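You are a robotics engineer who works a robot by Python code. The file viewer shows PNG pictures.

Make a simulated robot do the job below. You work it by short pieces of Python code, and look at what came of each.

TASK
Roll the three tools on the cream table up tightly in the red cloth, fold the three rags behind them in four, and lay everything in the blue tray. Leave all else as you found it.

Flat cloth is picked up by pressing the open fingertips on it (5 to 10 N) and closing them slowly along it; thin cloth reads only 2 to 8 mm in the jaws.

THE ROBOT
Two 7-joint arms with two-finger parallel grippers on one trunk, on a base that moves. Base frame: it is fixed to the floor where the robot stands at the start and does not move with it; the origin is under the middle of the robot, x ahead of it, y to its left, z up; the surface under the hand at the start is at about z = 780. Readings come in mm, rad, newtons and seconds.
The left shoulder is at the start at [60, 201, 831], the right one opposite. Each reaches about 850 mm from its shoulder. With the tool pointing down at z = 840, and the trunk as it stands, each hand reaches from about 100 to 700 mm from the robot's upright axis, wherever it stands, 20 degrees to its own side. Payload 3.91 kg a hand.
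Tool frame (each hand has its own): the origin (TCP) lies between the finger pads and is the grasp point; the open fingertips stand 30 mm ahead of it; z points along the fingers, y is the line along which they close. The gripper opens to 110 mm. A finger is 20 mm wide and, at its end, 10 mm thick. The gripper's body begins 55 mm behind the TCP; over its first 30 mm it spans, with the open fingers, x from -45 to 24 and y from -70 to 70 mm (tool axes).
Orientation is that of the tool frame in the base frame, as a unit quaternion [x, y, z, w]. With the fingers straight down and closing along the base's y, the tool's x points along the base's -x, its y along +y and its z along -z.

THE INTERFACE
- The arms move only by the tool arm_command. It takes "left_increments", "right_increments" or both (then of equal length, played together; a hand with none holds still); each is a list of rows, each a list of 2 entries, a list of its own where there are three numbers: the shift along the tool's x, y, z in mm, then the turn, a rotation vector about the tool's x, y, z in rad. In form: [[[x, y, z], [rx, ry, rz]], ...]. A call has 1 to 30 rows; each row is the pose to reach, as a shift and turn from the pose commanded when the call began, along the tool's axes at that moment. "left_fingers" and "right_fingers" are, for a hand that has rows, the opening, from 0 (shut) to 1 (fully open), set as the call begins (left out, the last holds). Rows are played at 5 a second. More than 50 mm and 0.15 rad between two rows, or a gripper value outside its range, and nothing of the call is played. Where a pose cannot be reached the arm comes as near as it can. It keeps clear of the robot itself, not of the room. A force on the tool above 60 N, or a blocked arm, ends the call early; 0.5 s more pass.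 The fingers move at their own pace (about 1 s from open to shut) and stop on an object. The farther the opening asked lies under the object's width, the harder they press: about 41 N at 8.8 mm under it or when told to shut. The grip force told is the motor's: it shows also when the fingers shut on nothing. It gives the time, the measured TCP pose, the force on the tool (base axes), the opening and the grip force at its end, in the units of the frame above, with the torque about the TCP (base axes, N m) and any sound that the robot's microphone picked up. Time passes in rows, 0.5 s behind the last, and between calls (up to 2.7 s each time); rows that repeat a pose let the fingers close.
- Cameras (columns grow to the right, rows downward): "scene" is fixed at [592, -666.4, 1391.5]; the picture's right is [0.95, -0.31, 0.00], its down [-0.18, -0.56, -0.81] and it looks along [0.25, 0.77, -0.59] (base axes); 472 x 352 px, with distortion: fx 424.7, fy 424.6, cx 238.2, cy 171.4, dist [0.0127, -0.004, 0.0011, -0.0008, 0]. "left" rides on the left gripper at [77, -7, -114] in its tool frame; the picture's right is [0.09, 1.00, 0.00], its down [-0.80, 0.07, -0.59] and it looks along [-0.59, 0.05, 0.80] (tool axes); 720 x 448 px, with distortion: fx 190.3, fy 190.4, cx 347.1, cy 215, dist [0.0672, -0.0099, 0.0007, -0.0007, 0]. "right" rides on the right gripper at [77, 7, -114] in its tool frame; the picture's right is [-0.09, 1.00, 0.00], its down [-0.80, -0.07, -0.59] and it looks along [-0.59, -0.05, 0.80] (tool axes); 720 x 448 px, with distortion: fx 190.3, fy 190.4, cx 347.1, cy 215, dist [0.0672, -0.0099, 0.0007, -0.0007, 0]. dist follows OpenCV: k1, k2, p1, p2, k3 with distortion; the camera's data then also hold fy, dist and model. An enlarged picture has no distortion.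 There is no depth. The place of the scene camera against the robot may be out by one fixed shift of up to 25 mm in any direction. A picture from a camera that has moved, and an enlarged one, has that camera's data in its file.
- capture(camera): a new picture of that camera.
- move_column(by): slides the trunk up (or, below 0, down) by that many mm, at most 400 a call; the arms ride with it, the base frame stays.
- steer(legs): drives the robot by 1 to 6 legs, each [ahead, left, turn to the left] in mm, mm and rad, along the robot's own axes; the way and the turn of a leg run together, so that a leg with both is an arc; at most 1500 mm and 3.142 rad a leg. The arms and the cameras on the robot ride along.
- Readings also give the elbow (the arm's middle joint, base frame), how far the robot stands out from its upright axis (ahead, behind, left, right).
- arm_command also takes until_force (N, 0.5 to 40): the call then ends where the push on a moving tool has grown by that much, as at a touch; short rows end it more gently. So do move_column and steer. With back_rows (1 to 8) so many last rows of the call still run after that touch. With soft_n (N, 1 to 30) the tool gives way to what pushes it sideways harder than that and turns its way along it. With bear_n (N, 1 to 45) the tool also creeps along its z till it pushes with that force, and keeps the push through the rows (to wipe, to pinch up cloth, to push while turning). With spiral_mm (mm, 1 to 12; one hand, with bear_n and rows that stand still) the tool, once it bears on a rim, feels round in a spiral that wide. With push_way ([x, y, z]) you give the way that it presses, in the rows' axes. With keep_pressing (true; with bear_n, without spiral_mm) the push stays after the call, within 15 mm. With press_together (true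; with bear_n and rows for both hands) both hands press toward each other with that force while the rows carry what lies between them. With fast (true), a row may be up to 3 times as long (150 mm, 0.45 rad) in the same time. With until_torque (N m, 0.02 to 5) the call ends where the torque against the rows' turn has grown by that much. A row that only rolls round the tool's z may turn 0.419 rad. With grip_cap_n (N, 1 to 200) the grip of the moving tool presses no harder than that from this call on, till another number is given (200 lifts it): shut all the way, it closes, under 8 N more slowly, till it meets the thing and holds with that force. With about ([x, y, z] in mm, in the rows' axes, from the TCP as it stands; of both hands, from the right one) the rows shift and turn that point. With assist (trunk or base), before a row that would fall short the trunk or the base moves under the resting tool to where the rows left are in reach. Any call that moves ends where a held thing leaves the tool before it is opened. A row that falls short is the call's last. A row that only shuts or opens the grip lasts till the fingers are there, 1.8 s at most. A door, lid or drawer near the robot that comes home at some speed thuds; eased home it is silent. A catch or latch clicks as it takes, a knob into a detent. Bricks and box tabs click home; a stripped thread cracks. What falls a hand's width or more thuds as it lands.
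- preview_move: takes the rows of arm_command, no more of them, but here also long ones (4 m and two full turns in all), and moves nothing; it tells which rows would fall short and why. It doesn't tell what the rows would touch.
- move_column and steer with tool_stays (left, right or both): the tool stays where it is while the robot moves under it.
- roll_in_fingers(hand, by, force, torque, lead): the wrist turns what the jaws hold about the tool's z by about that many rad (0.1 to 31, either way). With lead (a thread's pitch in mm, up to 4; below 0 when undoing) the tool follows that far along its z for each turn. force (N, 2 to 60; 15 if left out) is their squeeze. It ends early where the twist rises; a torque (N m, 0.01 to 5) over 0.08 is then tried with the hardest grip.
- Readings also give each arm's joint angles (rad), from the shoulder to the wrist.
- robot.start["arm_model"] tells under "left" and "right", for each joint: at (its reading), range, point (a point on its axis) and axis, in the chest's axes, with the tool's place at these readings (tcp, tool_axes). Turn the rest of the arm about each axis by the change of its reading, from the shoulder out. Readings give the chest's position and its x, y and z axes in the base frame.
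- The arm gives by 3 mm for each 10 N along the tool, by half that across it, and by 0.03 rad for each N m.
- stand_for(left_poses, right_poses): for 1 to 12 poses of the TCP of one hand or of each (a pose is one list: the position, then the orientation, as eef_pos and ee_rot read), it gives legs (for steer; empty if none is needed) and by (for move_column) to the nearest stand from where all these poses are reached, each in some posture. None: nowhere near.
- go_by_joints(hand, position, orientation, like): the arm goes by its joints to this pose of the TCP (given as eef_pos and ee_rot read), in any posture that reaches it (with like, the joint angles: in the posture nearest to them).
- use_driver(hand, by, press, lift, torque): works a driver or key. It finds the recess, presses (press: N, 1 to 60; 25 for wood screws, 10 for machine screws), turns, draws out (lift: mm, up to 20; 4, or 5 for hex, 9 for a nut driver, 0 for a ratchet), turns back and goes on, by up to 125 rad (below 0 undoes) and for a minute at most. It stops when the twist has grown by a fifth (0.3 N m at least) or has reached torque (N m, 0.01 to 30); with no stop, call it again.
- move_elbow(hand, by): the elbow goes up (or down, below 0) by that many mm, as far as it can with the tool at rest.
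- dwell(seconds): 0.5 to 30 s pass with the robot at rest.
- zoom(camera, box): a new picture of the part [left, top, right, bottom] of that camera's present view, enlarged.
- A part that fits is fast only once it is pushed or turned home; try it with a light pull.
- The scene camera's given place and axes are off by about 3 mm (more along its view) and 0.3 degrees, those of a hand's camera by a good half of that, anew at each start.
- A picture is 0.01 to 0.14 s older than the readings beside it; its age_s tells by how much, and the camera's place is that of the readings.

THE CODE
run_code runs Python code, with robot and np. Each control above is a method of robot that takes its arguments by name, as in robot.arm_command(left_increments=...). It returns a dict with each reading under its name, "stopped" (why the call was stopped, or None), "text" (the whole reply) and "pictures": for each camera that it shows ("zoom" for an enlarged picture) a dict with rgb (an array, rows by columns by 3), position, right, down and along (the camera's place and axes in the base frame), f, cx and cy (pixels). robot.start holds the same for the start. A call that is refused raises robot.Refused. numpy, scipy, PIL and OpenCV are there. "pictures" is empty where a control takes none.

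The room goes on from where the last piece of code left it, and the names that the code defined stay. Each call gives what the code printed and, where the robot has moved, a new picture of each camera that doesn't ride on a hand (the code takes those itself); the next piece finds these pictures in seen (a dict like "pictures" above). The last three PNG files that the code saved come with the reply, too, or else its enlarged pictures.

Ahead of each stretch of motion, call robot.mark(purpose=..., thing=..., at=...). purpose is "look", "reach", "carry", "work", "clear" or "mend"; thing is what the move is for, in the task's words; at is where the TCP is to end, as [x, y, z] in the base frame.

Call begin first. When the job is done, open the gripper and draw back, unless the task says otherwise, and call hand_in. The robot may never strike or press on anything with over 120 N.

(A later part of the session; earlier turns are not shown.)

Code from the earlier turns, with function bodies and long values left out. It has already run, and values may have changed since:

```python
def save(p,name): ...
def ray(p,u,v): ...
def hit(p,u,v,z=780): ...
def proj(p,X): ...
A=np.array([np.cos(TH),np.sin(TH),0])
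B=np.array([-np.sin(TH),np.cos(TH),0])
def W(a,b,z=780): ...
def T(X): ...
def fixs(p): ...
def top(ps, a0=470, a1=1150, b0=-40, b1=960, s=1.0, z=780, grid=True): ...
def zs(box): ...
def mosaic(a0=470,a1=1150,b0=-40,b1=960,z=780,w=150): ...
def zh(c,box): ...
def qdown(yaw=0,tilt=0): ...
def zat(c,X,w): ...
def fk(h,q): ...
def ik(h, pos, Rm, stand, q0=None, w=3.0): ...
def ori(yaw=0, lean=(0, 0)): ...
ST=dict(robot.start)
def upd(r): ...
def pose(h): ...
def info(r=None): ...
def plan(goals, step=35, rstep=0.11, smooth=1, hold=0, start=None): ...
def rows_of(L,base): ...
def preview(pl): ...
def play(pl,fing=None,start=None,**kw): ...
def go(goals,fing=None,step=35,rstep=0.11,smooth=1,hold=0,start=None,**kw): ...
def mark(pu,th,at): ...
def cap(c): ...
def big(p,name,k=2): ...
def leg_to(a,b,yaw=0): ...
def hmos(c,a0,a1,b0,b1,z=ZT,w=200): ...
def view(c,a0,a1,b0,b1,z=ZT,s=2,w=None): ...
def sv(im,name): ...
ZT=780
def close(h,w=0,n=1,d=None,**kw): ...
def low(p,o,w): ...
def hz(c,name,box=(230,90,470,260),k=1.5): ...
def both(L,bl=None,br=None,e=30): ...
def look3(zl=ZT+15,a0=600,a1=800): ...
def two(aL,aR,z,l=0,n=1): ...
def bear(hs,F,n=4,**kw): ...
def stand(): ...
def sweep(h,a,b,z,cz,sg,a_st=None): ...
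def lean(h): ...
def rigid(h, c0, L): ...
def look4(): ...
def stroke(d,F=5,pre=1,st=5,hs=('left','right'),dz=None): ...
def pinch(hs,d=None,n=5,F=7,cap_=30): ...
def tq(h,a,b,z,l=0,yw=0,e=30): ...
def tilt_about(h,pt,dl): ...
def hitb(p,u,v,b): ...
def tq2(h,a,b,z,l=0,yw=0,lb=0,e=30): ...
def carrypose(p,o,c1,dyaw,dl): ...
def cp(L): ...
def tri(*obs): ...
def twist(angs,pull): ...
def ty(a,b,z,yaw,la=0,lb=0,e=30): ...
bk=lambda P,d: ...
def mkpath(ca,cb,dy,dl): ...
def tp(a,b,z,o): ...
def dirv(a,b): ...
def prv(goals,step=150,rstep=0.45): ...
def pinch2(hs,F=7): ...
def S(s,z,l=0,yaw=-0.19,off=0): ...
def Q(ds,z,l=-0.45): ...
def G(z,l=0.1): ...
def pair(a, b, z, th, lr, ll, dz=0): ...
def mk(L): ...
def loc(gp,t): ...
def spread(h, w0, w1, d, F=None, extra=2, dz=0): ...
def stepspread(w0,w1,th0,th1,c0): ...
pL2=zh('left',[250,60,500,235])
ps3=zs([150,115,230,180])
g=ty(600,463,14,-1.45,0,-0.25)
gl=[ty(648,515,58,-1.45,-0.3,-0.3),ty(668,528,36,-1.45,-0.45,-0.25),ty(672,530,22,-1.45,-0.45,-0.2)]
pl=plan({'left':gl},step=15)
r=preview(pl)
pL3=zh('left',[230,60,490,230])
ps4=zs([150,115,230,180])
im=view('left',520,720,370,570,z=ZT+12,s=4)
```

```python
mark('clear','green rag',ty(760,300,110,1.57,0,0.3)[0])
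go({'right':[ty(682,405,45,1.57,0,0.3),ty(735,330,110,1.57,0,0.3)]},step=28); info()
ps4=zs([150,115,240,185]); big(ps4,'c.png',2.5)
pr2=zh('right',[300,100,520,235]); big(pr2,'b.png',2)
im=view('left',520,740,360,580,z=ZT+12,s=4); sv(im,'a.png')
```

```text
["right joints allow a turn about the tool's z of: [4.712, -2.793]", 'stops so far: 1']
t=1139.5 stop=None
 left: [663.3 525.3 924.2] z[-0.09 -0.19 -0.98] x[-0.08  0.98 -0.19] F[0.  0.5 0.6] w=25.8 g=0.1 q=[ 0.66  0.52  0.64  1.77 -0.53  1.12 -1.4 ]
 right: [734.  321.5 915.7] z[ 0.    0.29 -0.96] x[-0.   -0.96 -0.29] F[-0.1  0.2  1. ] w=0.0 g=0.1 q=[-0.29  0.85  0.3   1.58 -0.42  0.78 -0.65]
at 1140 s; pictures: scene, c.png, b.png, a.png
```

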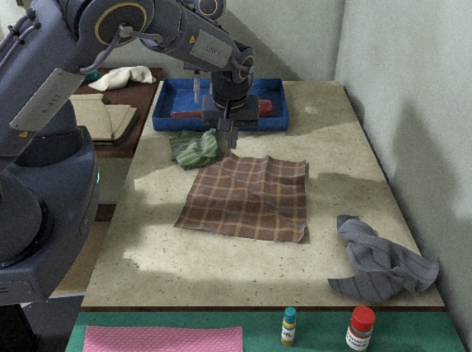

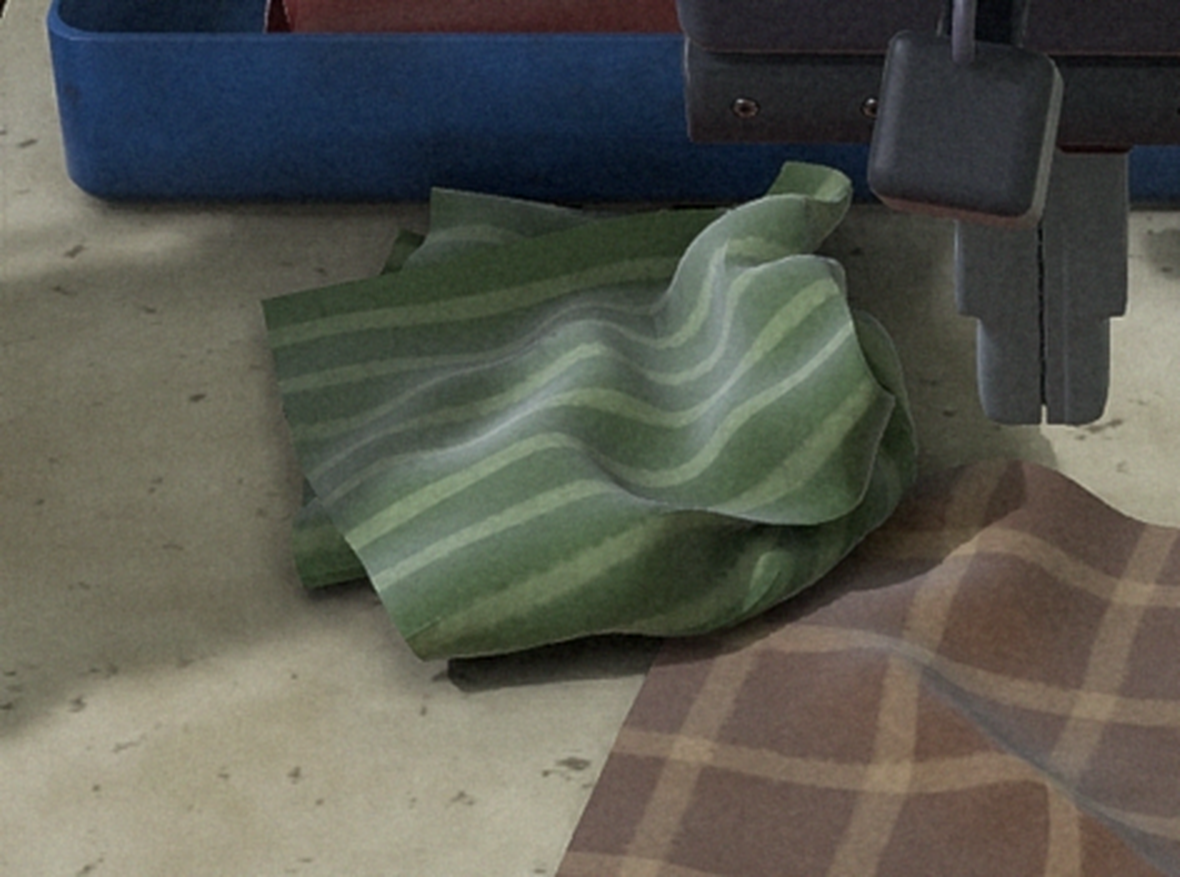

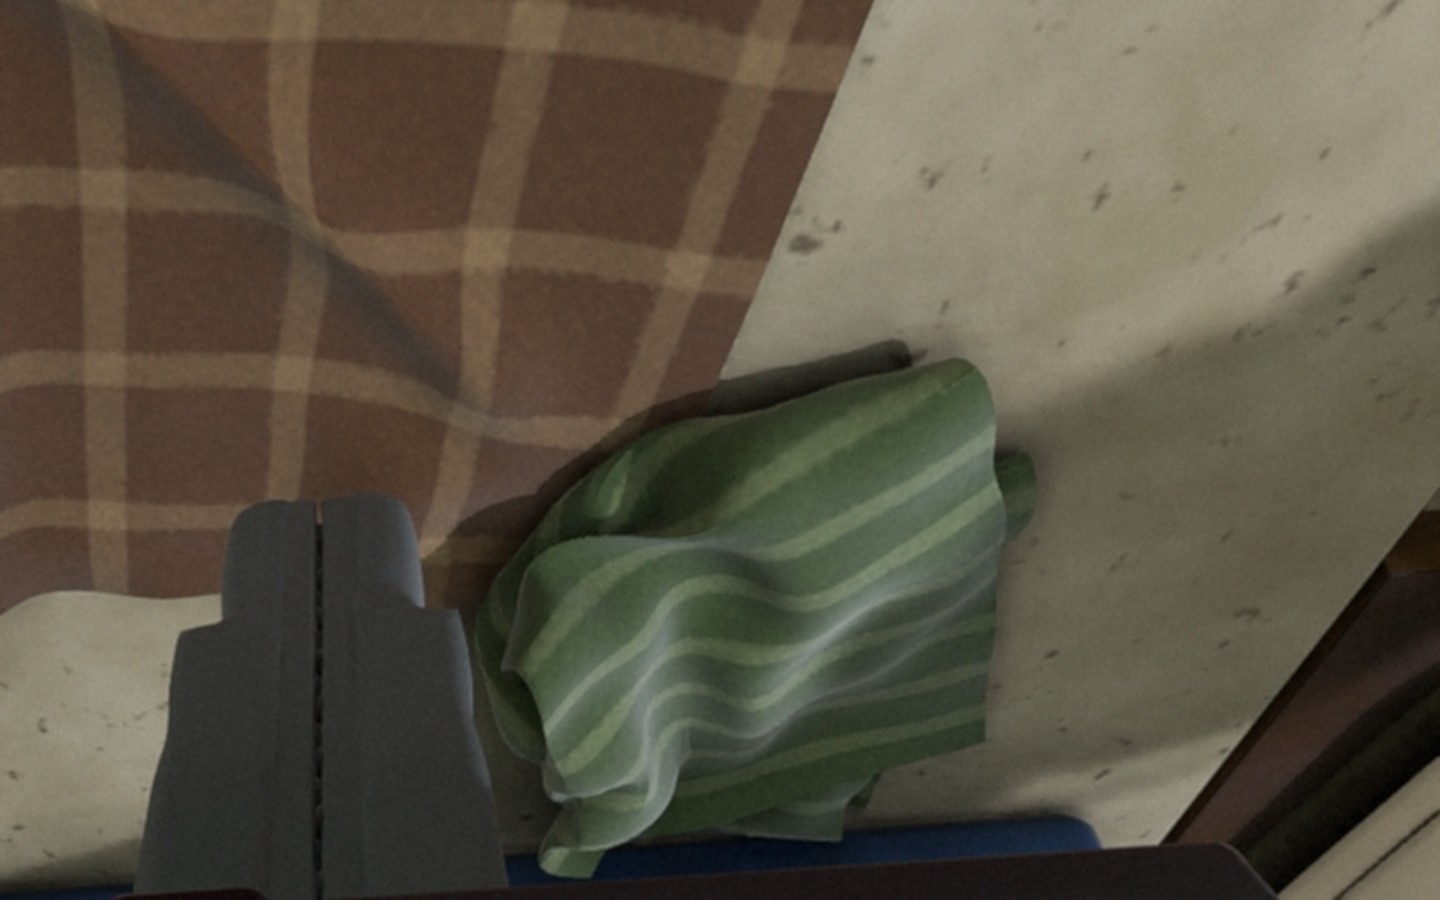

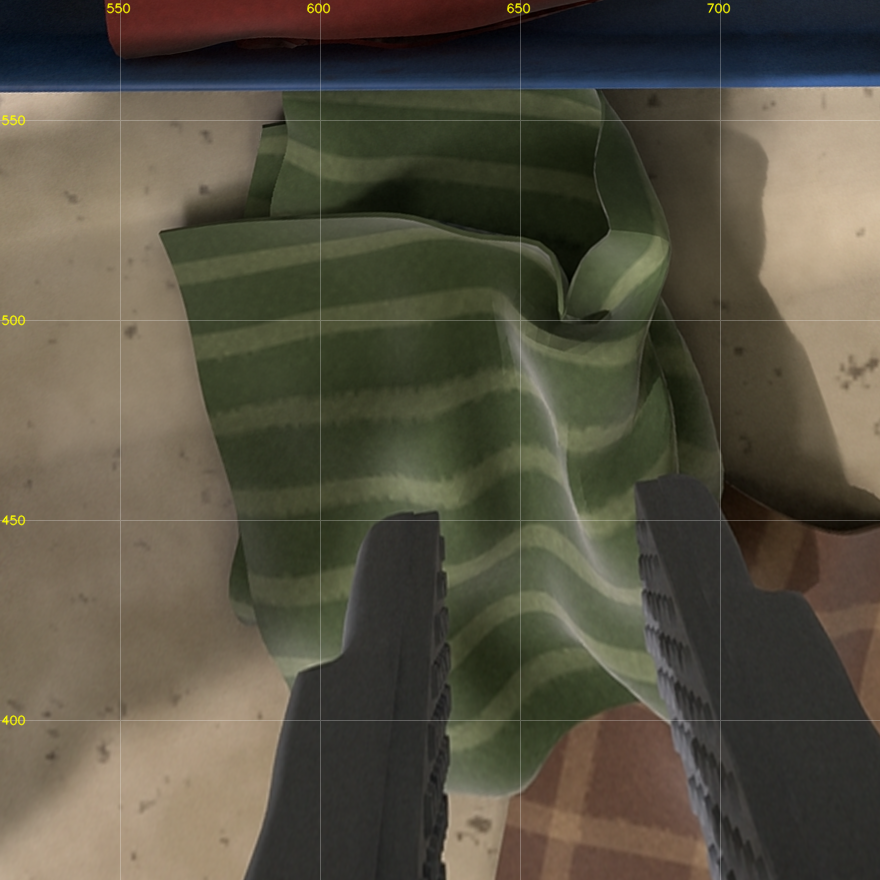

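```python
g=ty(700,350,4,1.57,0,0.0)
mark('mend','green and brown rags',ty(682,302,2,1.57)[0])
go({'right':[bk(g,40),g+(3,)]},step=28,fing={'right':40})
bear(['right'],7,n=4); info()
p,o=pose('right')
go({'right':[(p-18*A-48*B,o,5)]},bear_n=7)
p,o=pose('right')
gr=[(p+np.array([0,0,30.]),o),ty(730,250,110,1.57,0,0.2)]
gl=[ty(640,530,112,-1.5,-0.05,-0.25),ty(615,525,100,-1.5,0,-0.35)]
go({'right':gr,'left':gl},step=30); info()
ps4=zs([145,125,235,195]); big(ps4,'c.png',2.5)
pL3=zh('left',[250,70,470,230]); big(pL3,'b.png',2)
im=view('left',500,720,320,540,z=ZT+12,s=4); sv(im,'a.png')
```

```text
["right joints allow a turn about the tool's z of: [4.363, -2.967]", 'stops so far: 1']
t=1142.5 stop=None
 left: [663.1 525.4 923.9] z[-0.09 -0.19 -0.98] x[-0.08  0.98 -0.19] F[0.1 0.6 0.6] w=25.8 g=0.0 q=[ 0.66  0.52  0.64  1.77 -0.53  1.12 -1.4 ]
 right: [700.3 349.9 811.6] z[-0.  0. -1.] x[-0. -1. -0.] F[-0.4 -1.5  7.2] w=39.9 g=0.1 q=[-0.54  1.13  0.12  1.47 -0.55  0.83 -0.41]
["right joints allow a turn about the tool's z of: [4.538, -2.967]", 'stops so far: 1']
["left joints allow a turn about the tool's z of: [1.92, -5.934]", "right joints allow a turn about the tool's z of: [4.887, -2.618]", 'stops so far: 1']
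t=1146.0 stop=None
 left: [615.2 535.1 908.8] z[-0.   -0.34 -0.94] x[-0.08  0.94 -0.34] F[-0.1  0.7  0.5] w=25.8 g=0.0 q=[ 0.96  0.44  0.74  1.94 -0.38  0.95 -1.64]
 right: [729.2 243.1 916.8] z[-0.    0.19 -0.98] x[ 0.   -0.98 -0.19] F[-0.1 -0.1  0.5] w=39.9 g=0.0 q=[-0.22  0.72  0.25  1.71 -0.44  0.82 -0.72]
at 1146 s; pictures: scene, c.png, b.png, a.png
```

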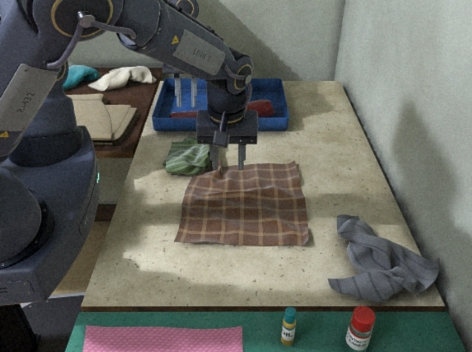

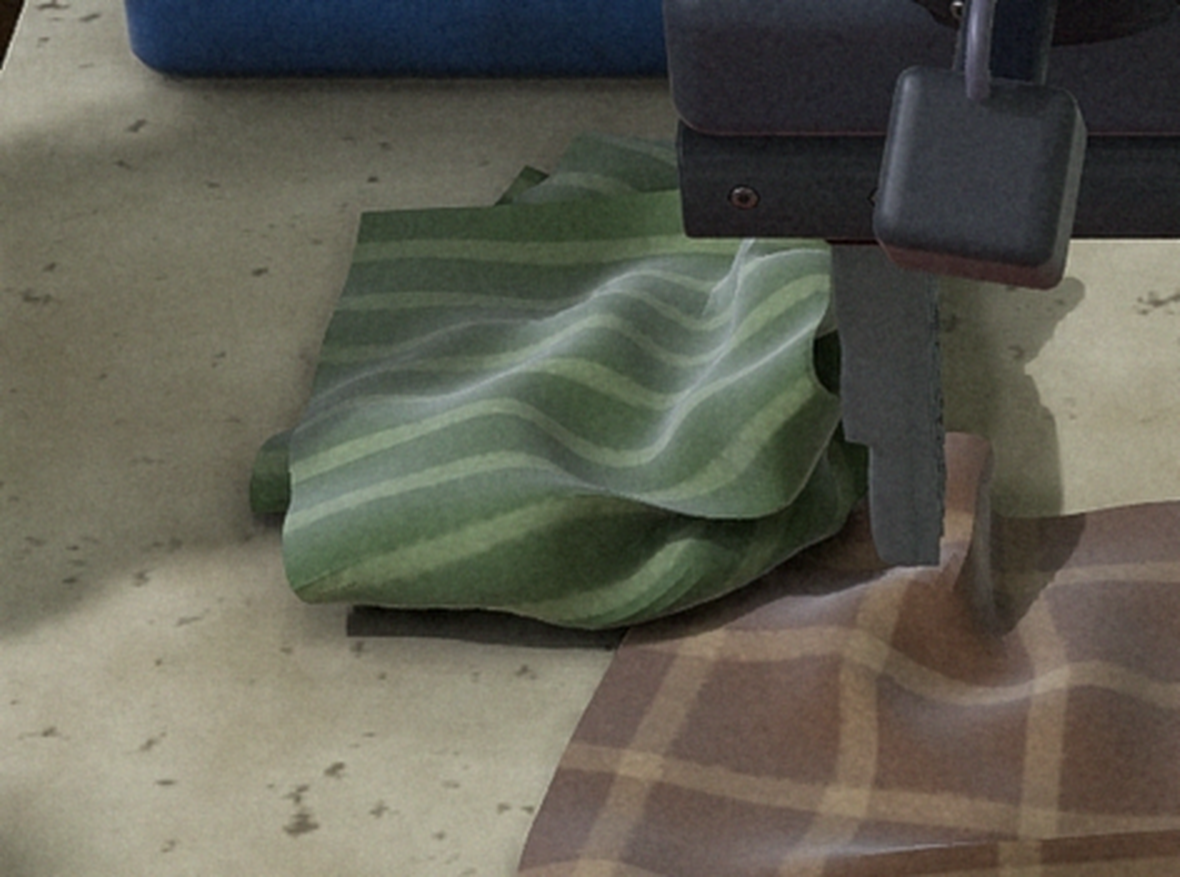

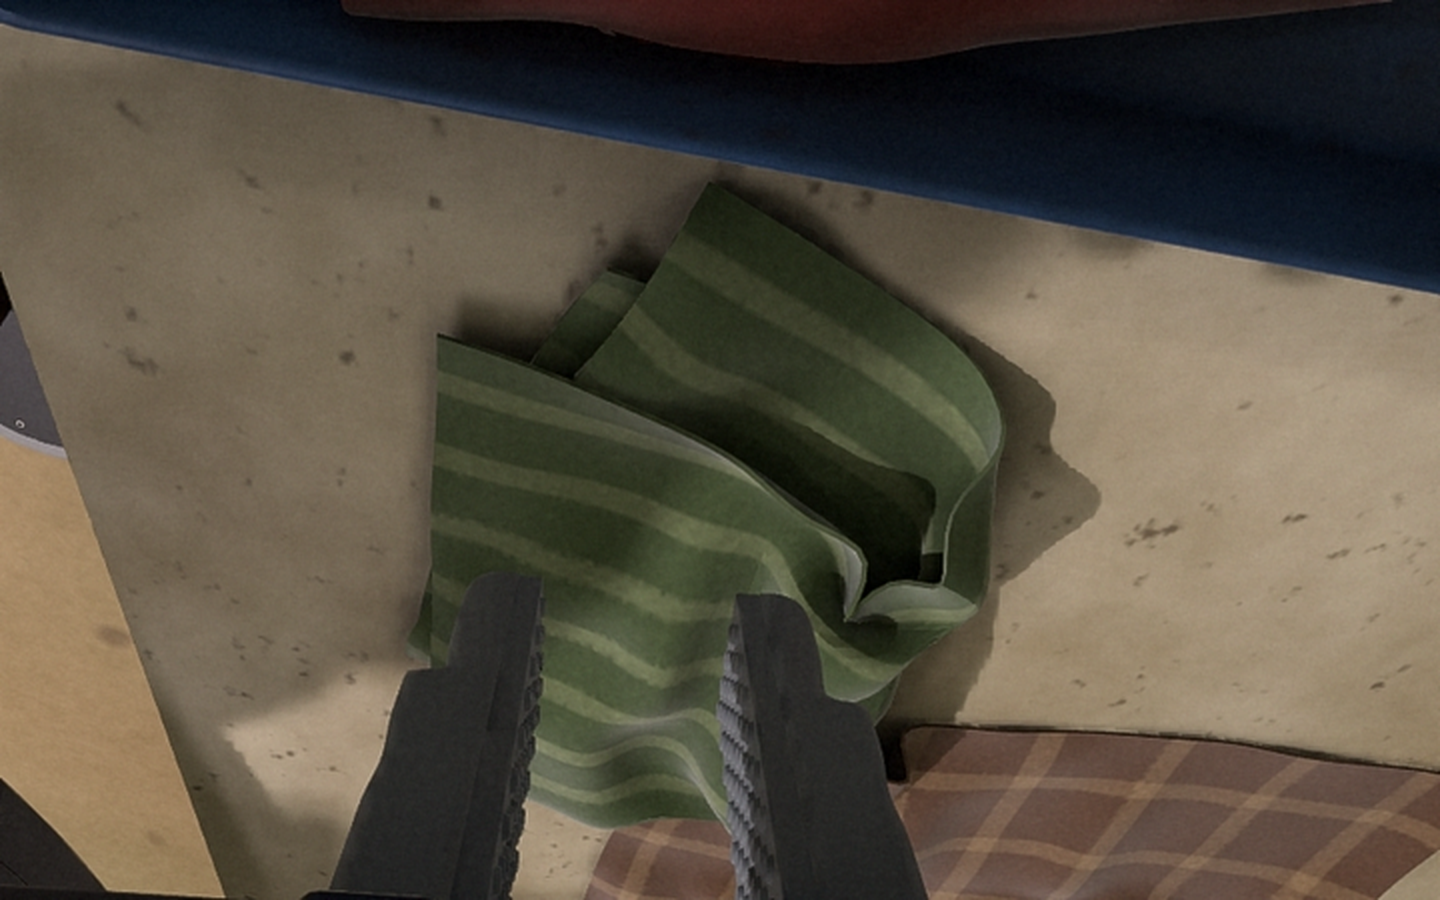

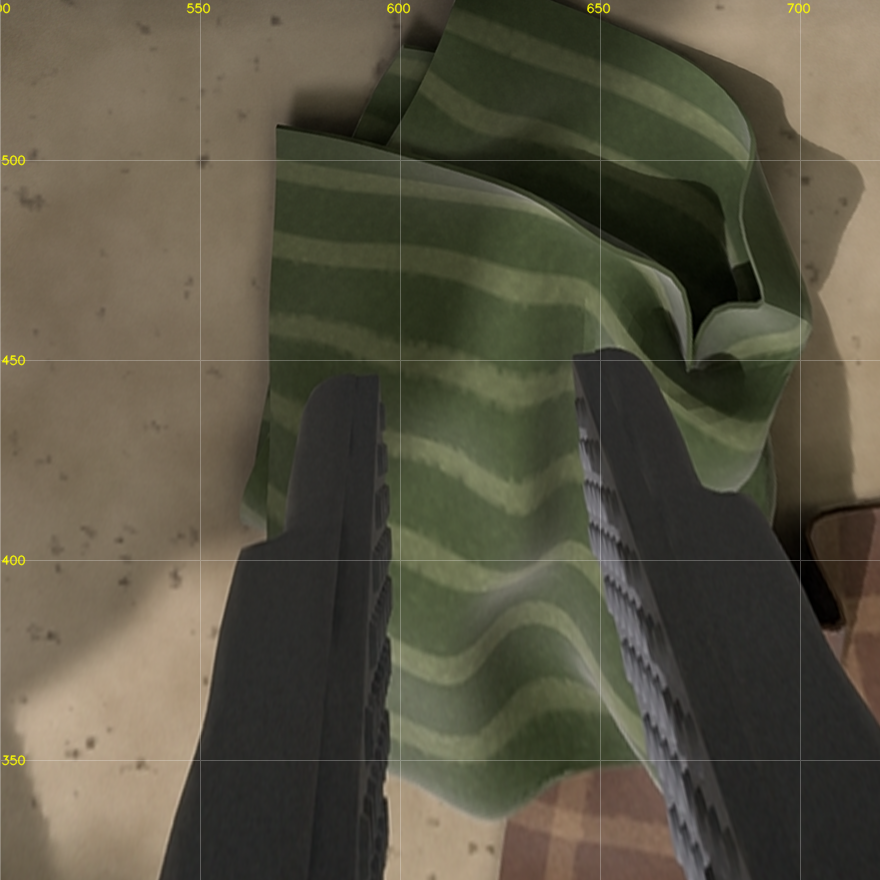

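```python
pLa=pL3
for n,u,v in[('C4',(437,334),(361,212)),('C3',(709,183),(574,136)),('C2',(608,271),(528,167))]:
    print(n,tri((pLa,u[0]/2,u[1]/2),(ps4,v[0]/2.5,v[1]/2.5)))
gl=[ty(625,510,85,-0.9,0,-0.15),ty(632,505,62,-0.35,0,0)]
pl=plan({'left':gl},step=25,rstep=0.13)
r=preview(pl)
if 'every row' in r['text']:
    mark('mend','green rag',ty(632,505,9,-0.35)[0]); play(pl,fing={'left':72}); info()
    pL3=zh('left',[230,60,470,230]); big(pL3,'b.png',2)
    pr2=zh('right',[340,150,460,230]); big(pr2,'a.png',2)
```

```text
C4 (array([570.3, 505.5,   7. ]), array([2., 2.]))
C3 (array([615.7, 542.6,   3.1]), array([1.7, 1.7]))
C2 (array([603.5, 524.8,   6. ]), array([2.4, 2.4]))
preview: every row is in reach
["left joints allow a turn about the tool's z of: [3.316, -4.538]", 'stops so far: 1']
t=1148.9 stop=None
 left: [632.3 504.5 871.4] z[ 0.  0. -1.] x[-0.94  0.35  0.  ] F[-0.3  0.7  0.5] w=71.6 g=0.2 q=[ 0.33  0.46  0.26  2.05 -0.72  0.74 -0.01]
 right: [729.1 243.1 916.6] z[-0.    0.19 -0.98] x[ 0.   -0.98 -0.19] F[-0.1 -0.   0.7] w=39.9 g=0.1 q=[-0.22  0.72  0.25  1.71 -0.44  0.82 -0.72]
at 1149 s; pictures: scene, b.png, a.png
```

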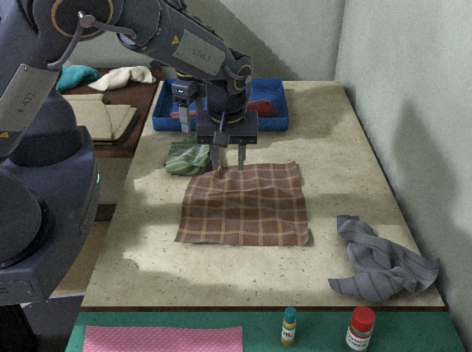

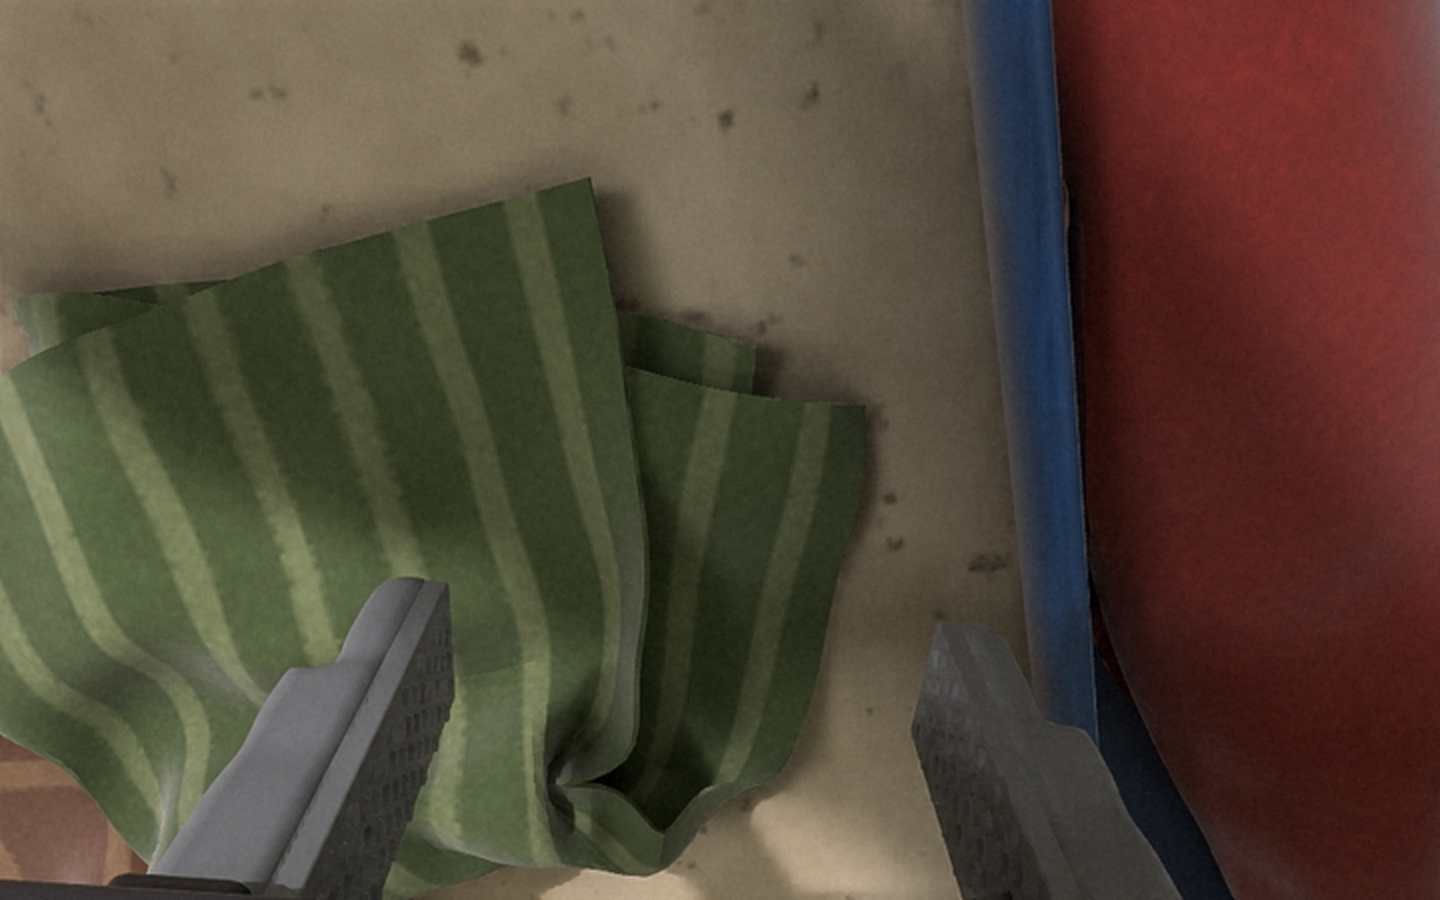

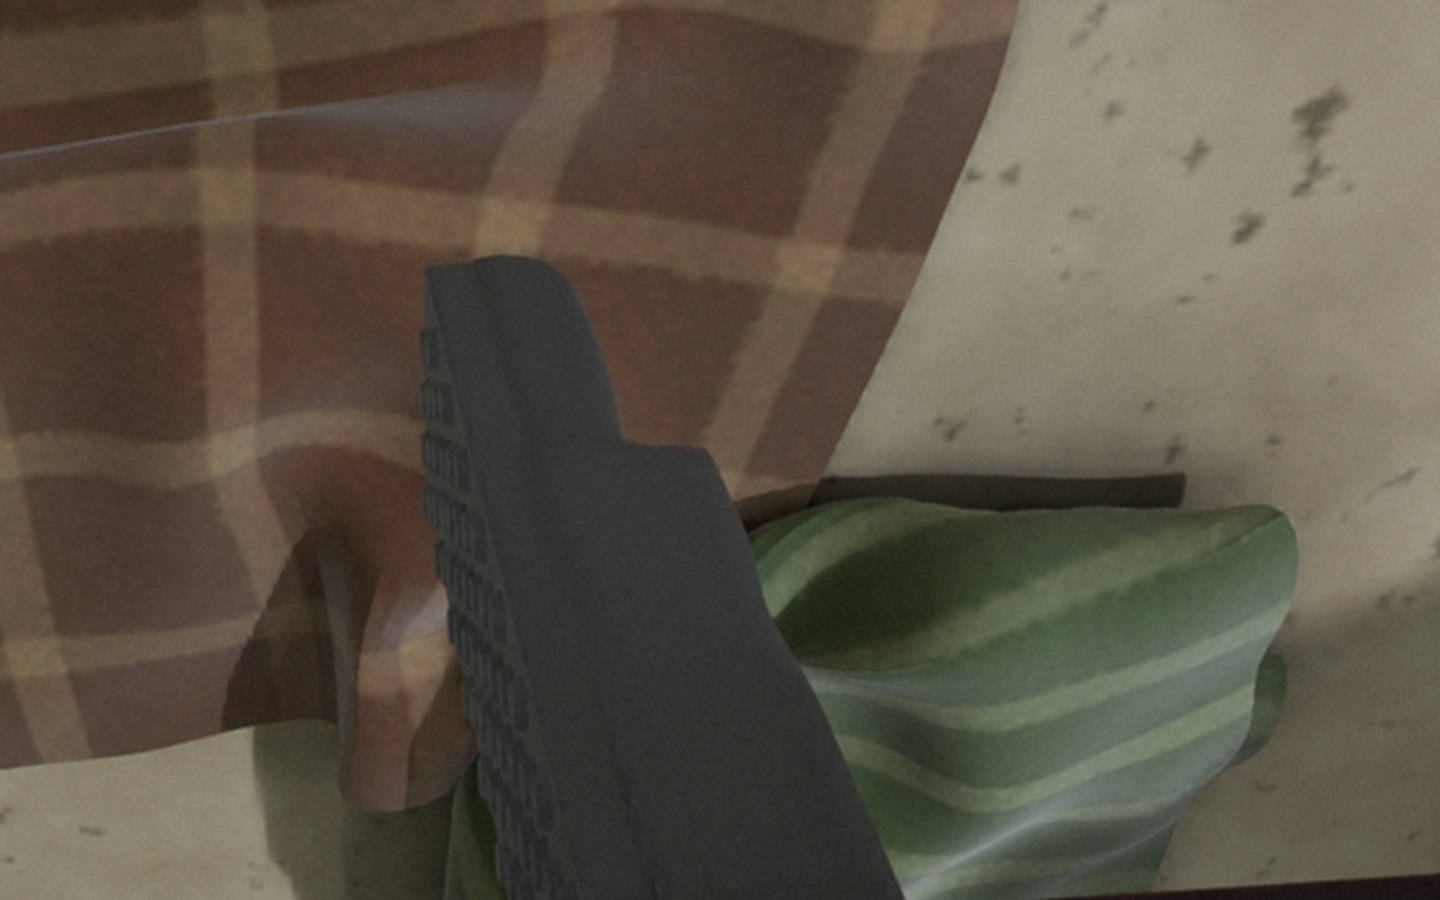

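```python
g=ty(628,494,8,-0.35)
mark('mend','green rag',g[0])
go({'left':[bk(g,25)+(2,),g+(3,)]},fing={'left':58})
close('left',0,n=6,grip_cap_n=25); info()
pL2=zh('left',[270,110,430,220]); big(pL2,'a.png',2)
if ST['left_grip_width']>1.2:
    go({'left':[ty(625,485,45,-0.33,0,0.0),ty(620,465,85,-0.3,0,0.1)],'right':[ty(745,225,115,1.57,0,0.2),ty(770,200,120,1.57,0,0.2)]},step=18); info()
pL3=zh('left',[200,40,500,230]); big(pL3,'b.png',2)
ps4=zs([140,105,240,195]); big(ps4,'c.png',2.5)
```

```text
["left joints allow a turn about the tool's z of: [3.491, -4.538]", 'stops so far: 1']
t=1155.8 stop=None
 left: [627.8 494.7 818.3] z[-0.  0. -1.] x[-0.94  0.34  0.  ] F[-0.1  0.5  1.7] w=1.9 g=25.2 q=[ 0.28  0.6   0.16  2.08 -0.86  0.59  0.14]
 right: [729.1 243.1 916.6] z[-0.    0.19 -0.98] x[ 0.   -0.98 -0.19] F[-0.2 -0.1  0.8] w=39.9 g=0.1 q=[-0.22  0.72  0.25  1.71 -0.44  0.82 -0.72]
["left joints allow a turn about the tool's z of: [3.491, -4.363]", "right joints allow a turn about the tool's z of: [4.887, -2.443]", 'stops so far: 1']
t=1158.5 stop=None
 left: [620.4 461.8 894.6] z[ 0.   0.1 -1. ] x[-0.95  0.3   0.03] F[-0.4  0.7  0.5] w=1.9 g=24.9 q=[ 0.14  0.41  0.26  2.13 -0.8   0.82  0.29]
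 right: [770.  194.3 929.7] z[ 0.    0.2  -0.98] x[-0.01 -0.98 -0.2 ] F[-0.2  0.   0.7] w=39.9 g=0.1 q=[-0.09  0.69  0.27  1.63 -0.41  0.9  -0.88]
at 1158 s; pictures: scene, a.png, b.png, c.png
```

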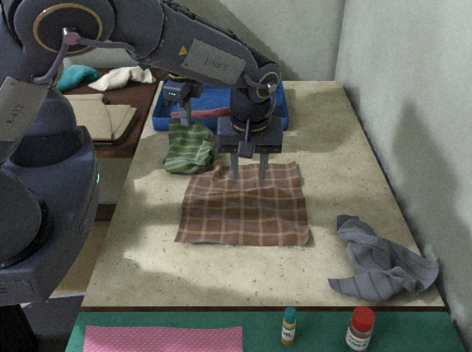

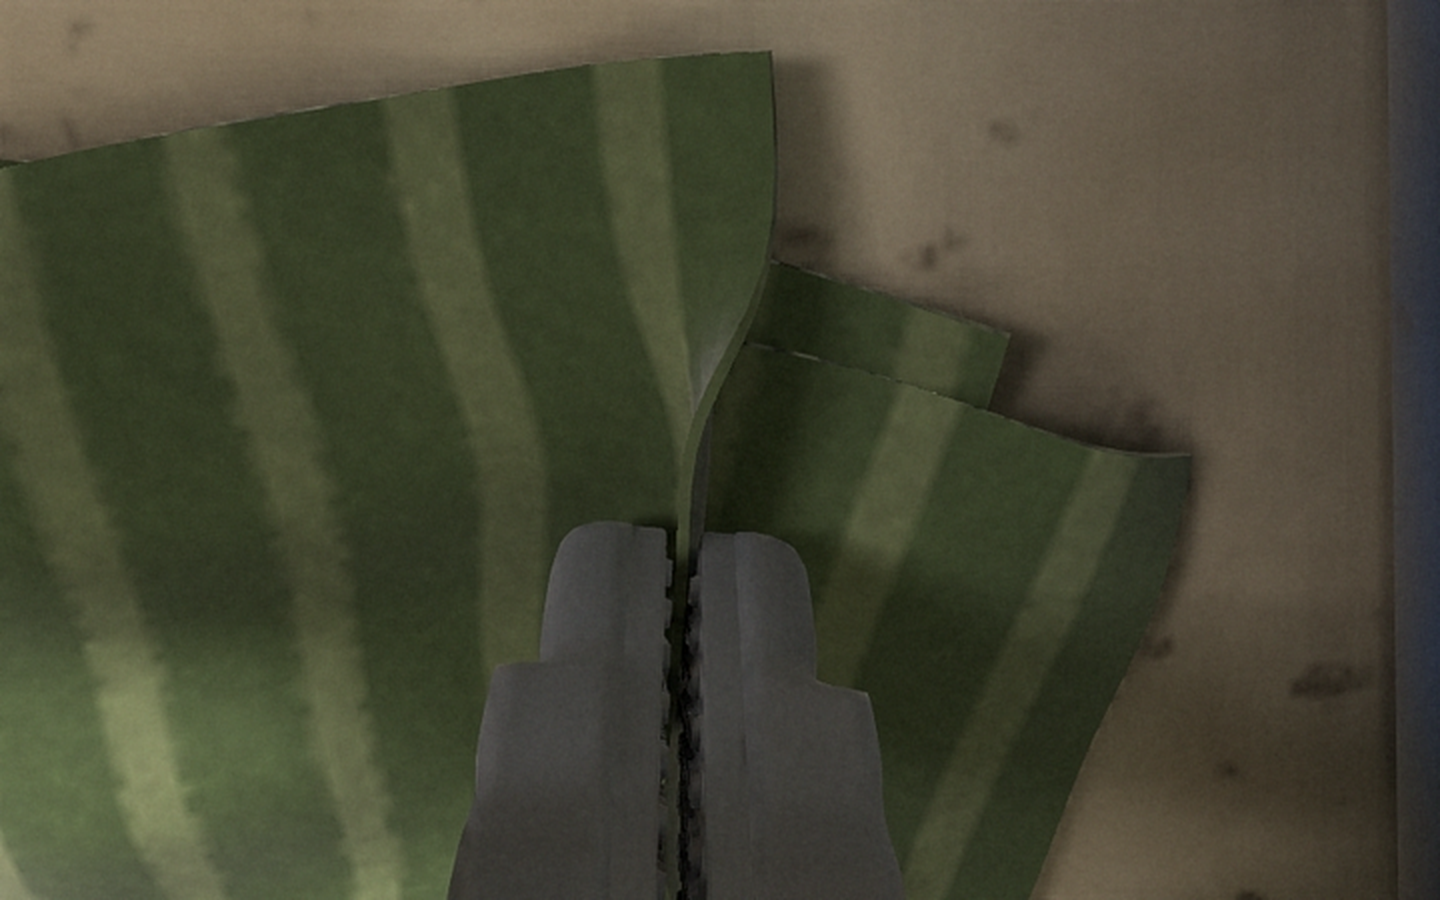

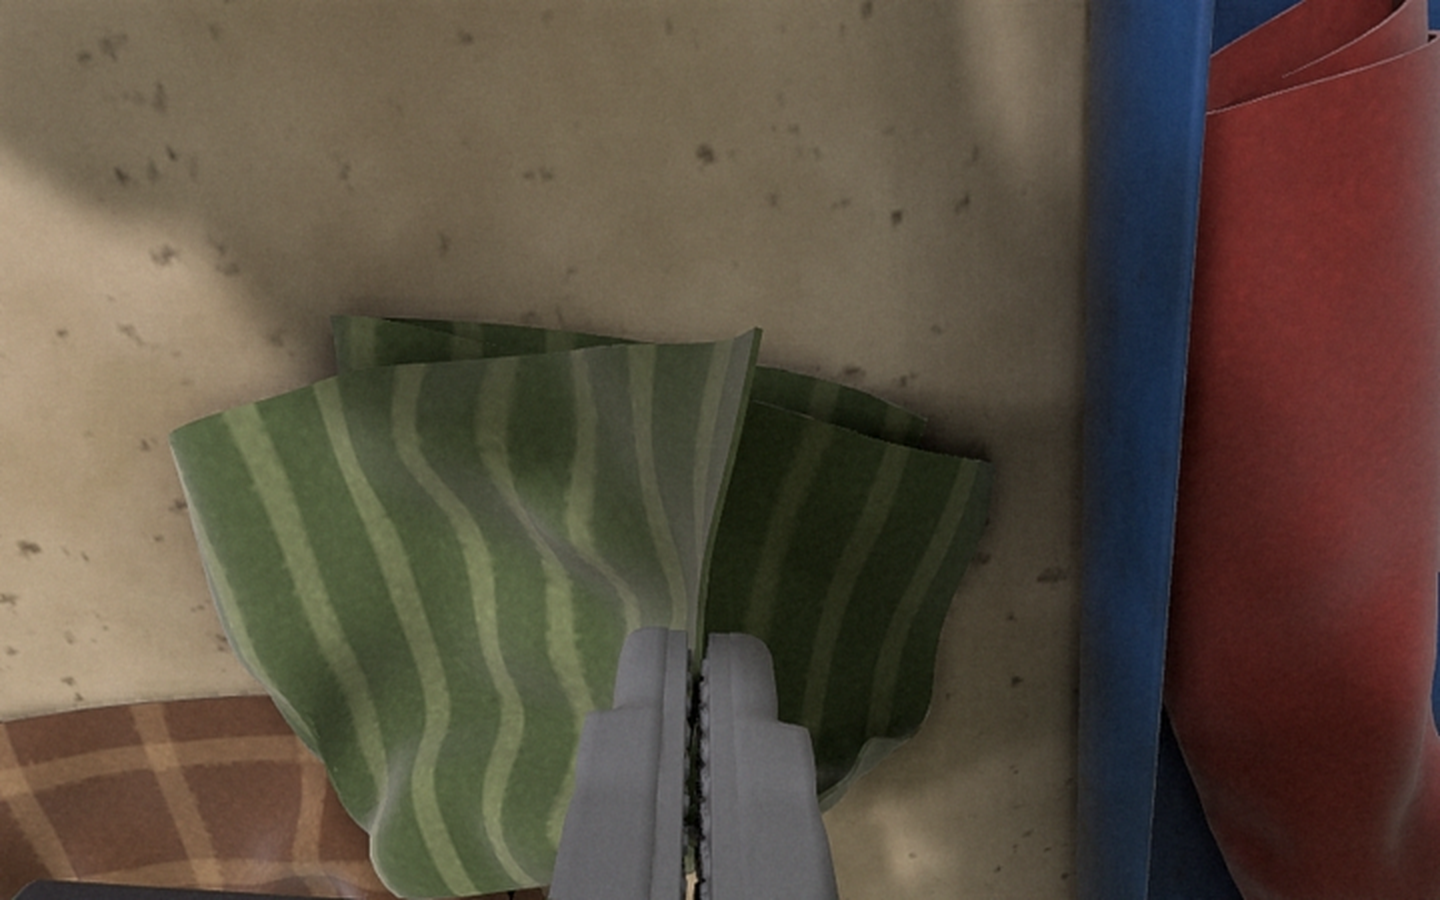

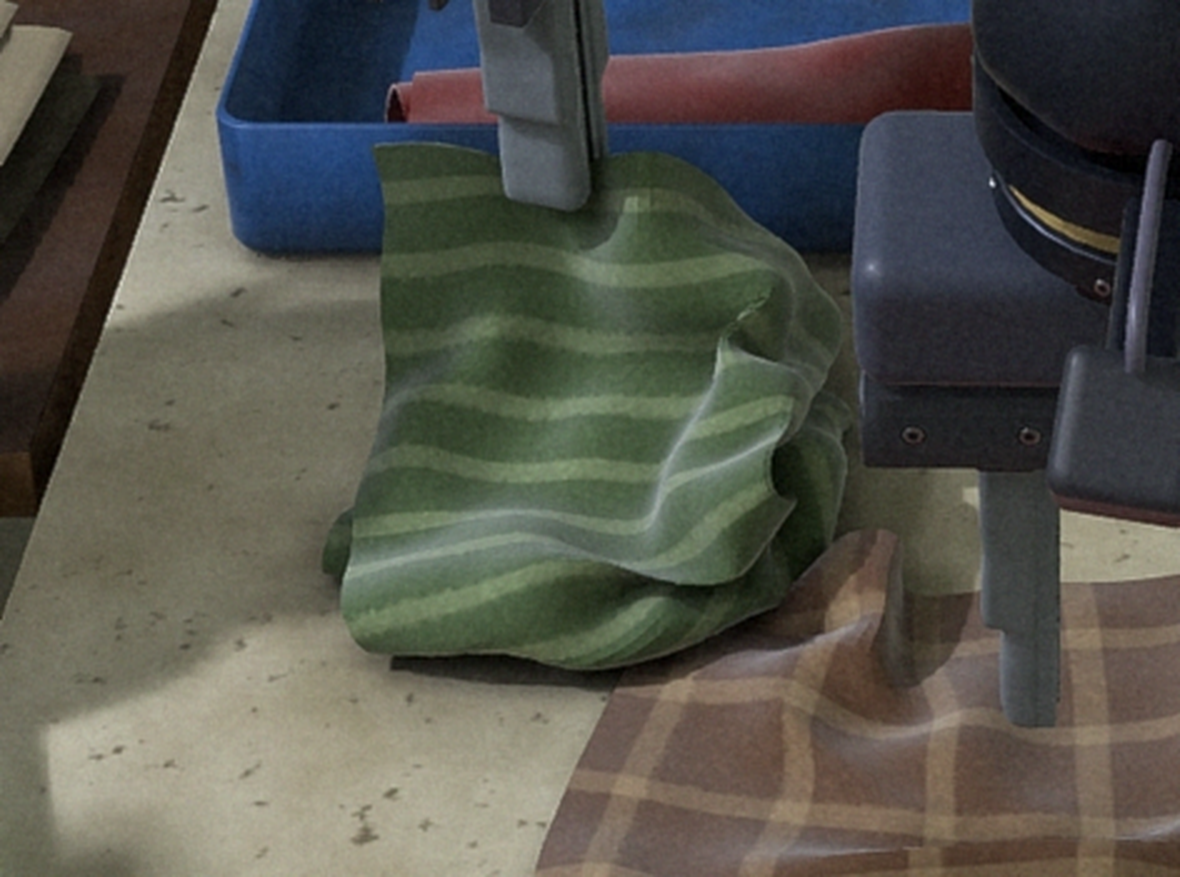

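```python
gl=[ty(612,420,122,-0.28,0,0.2),ty(603,365,132,-0.26,0,0.35),ty(592,305,108,-0.24,0.05,0.45),ty(582,258,60,-0.22,0.1,0.5),ty(577,232,18,-0.22,0.1,0.5)]
gr=[ty(790,190,120,1.57,0,0.1)]*5
pl=plan({'left':gl,'right':gr},step=25)
r=preview(pl)
if 'every row' in r['text']:
    mark('mend','green rag',gl[-1][0]); play(pl); info()
    pL=cap('left'); big(pL,'b.png',2)
    ps4=zs([110,115,250,230]); big(ps4,'c.png',2.5)
```

```text
preview: every row is in reach
["left joints allow a turn about the tool's z of: [4.538, -2.618]", "right joints allow a turn about the tool's z of: [4.538, -2.443]", 'stops so far: 1']
t=1162.8 stop=None
 left: [574.7 217.7 823.5] z[ 0.09  0.47 -0.88] x[-0.98  0.21  0.01] F[-0.3  0.6  0.6] w=1.9 g=25.2 q=[-0.71  1.09  0.26  1.9  -0.96  1.13  1.41]
 right: [789.7 186.  929.9] z[ 0.   0.1 -1. ] x[ 0.  -1.  -0.1] F[-0.1 -0.3  0.2] w=39.9 g=0.0 q=[-0.14  0.74  0.22  1.53 -0.47  1.   -0.87]
at 1163 s; pictures: scene, b.png, c.png
```

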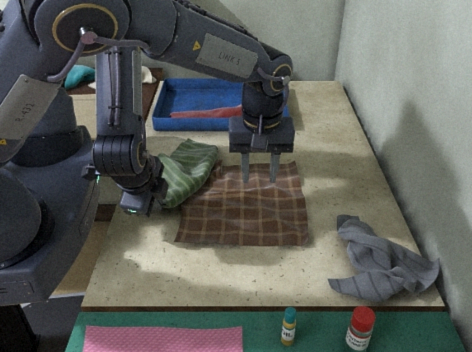

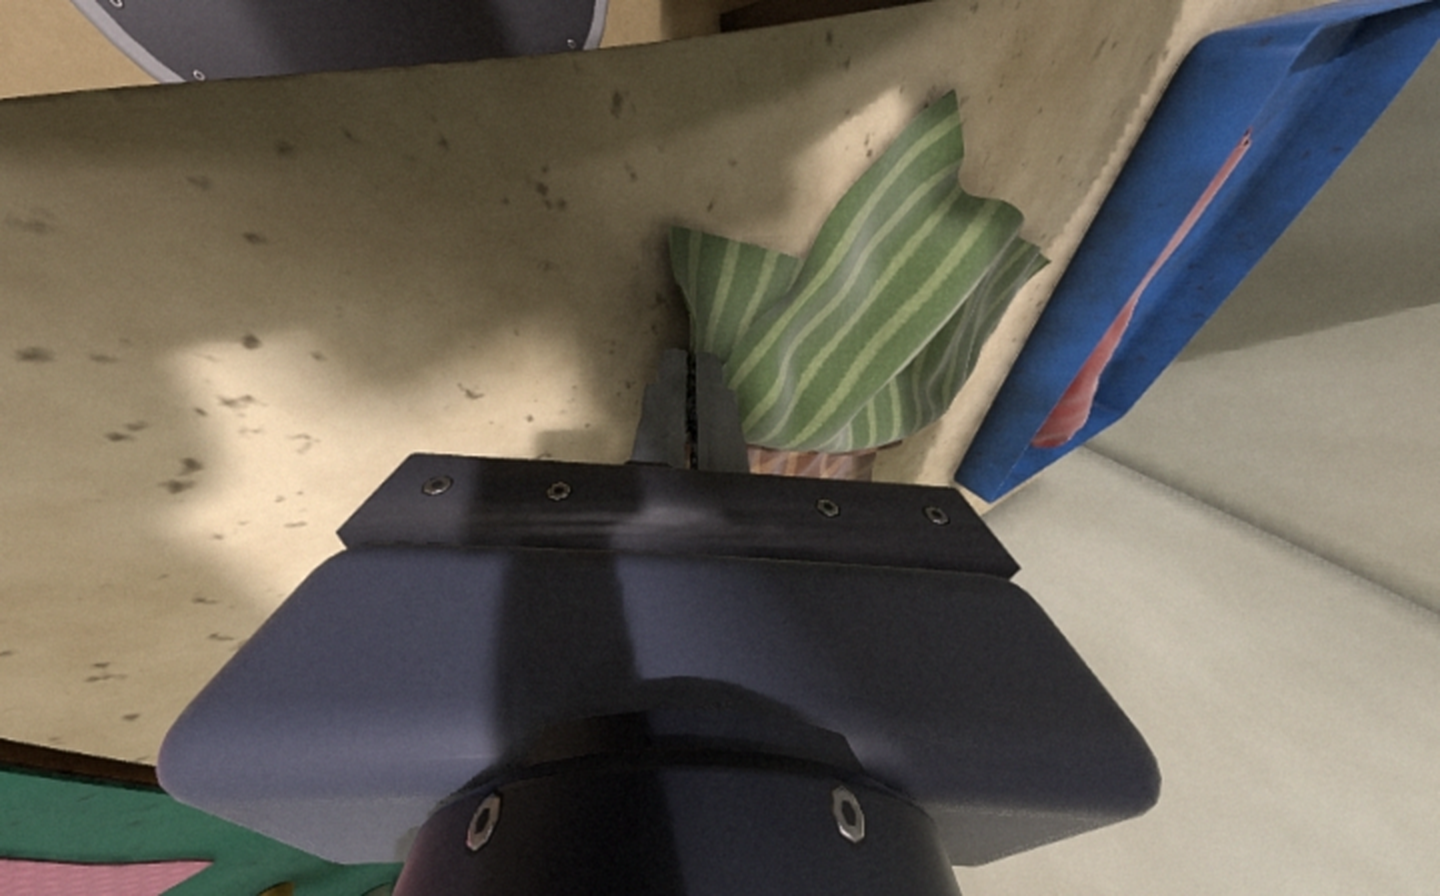

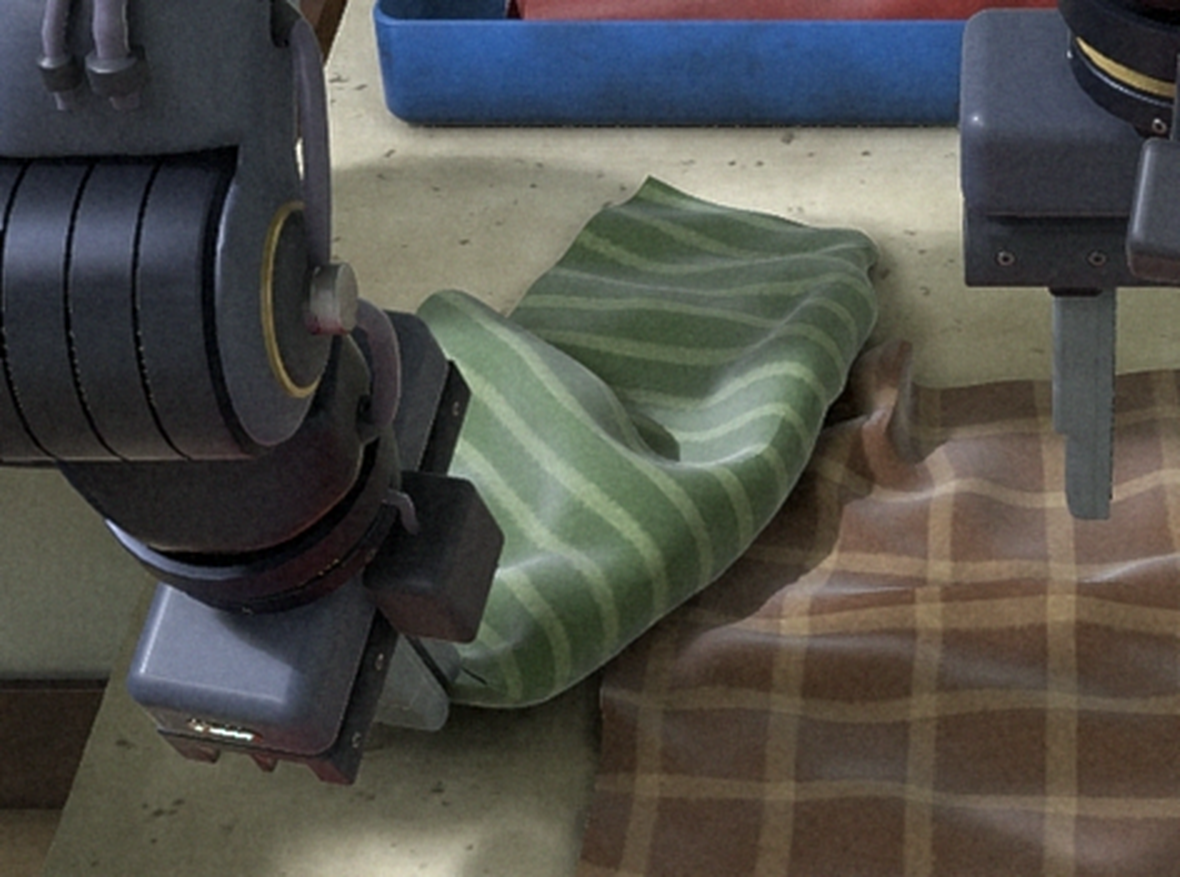

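```python
info()
p=cap('scene')
sv(view('scene',450,1130,-30,860,z=ZT+3,s=1.3),'top.png')
z=zs([110,115,330,260])
from PIL import Image
Image.fromarray(z['rgb']).save('z.png')
pl_=cap('left'); big(pl_,'l.png',2)
```

```text
t=1162.8 stop=None
 left: [574.7 217.7 823.5] z[ 0.09  0.47 -0.88] x[-0.98  0.21  0.01] F[-0.3  0.6  0.6] w=1.9 g=25.2 q=[-0.71  1.09  0.26  1.9  -0.96  1.13  1.41]
 right: [789.7 186.  929.9] z[ 0.   0.1 -1. ] x[ 0.  -1.  -0.1] F[-0.1 -0.3  0.2] w=39.9 g=0.0 q=[-0.14  0.74  0.22  1.53 -0.47  1.   -0.87]
at 1163 s; pictures: top.png, z.png, l.png
```

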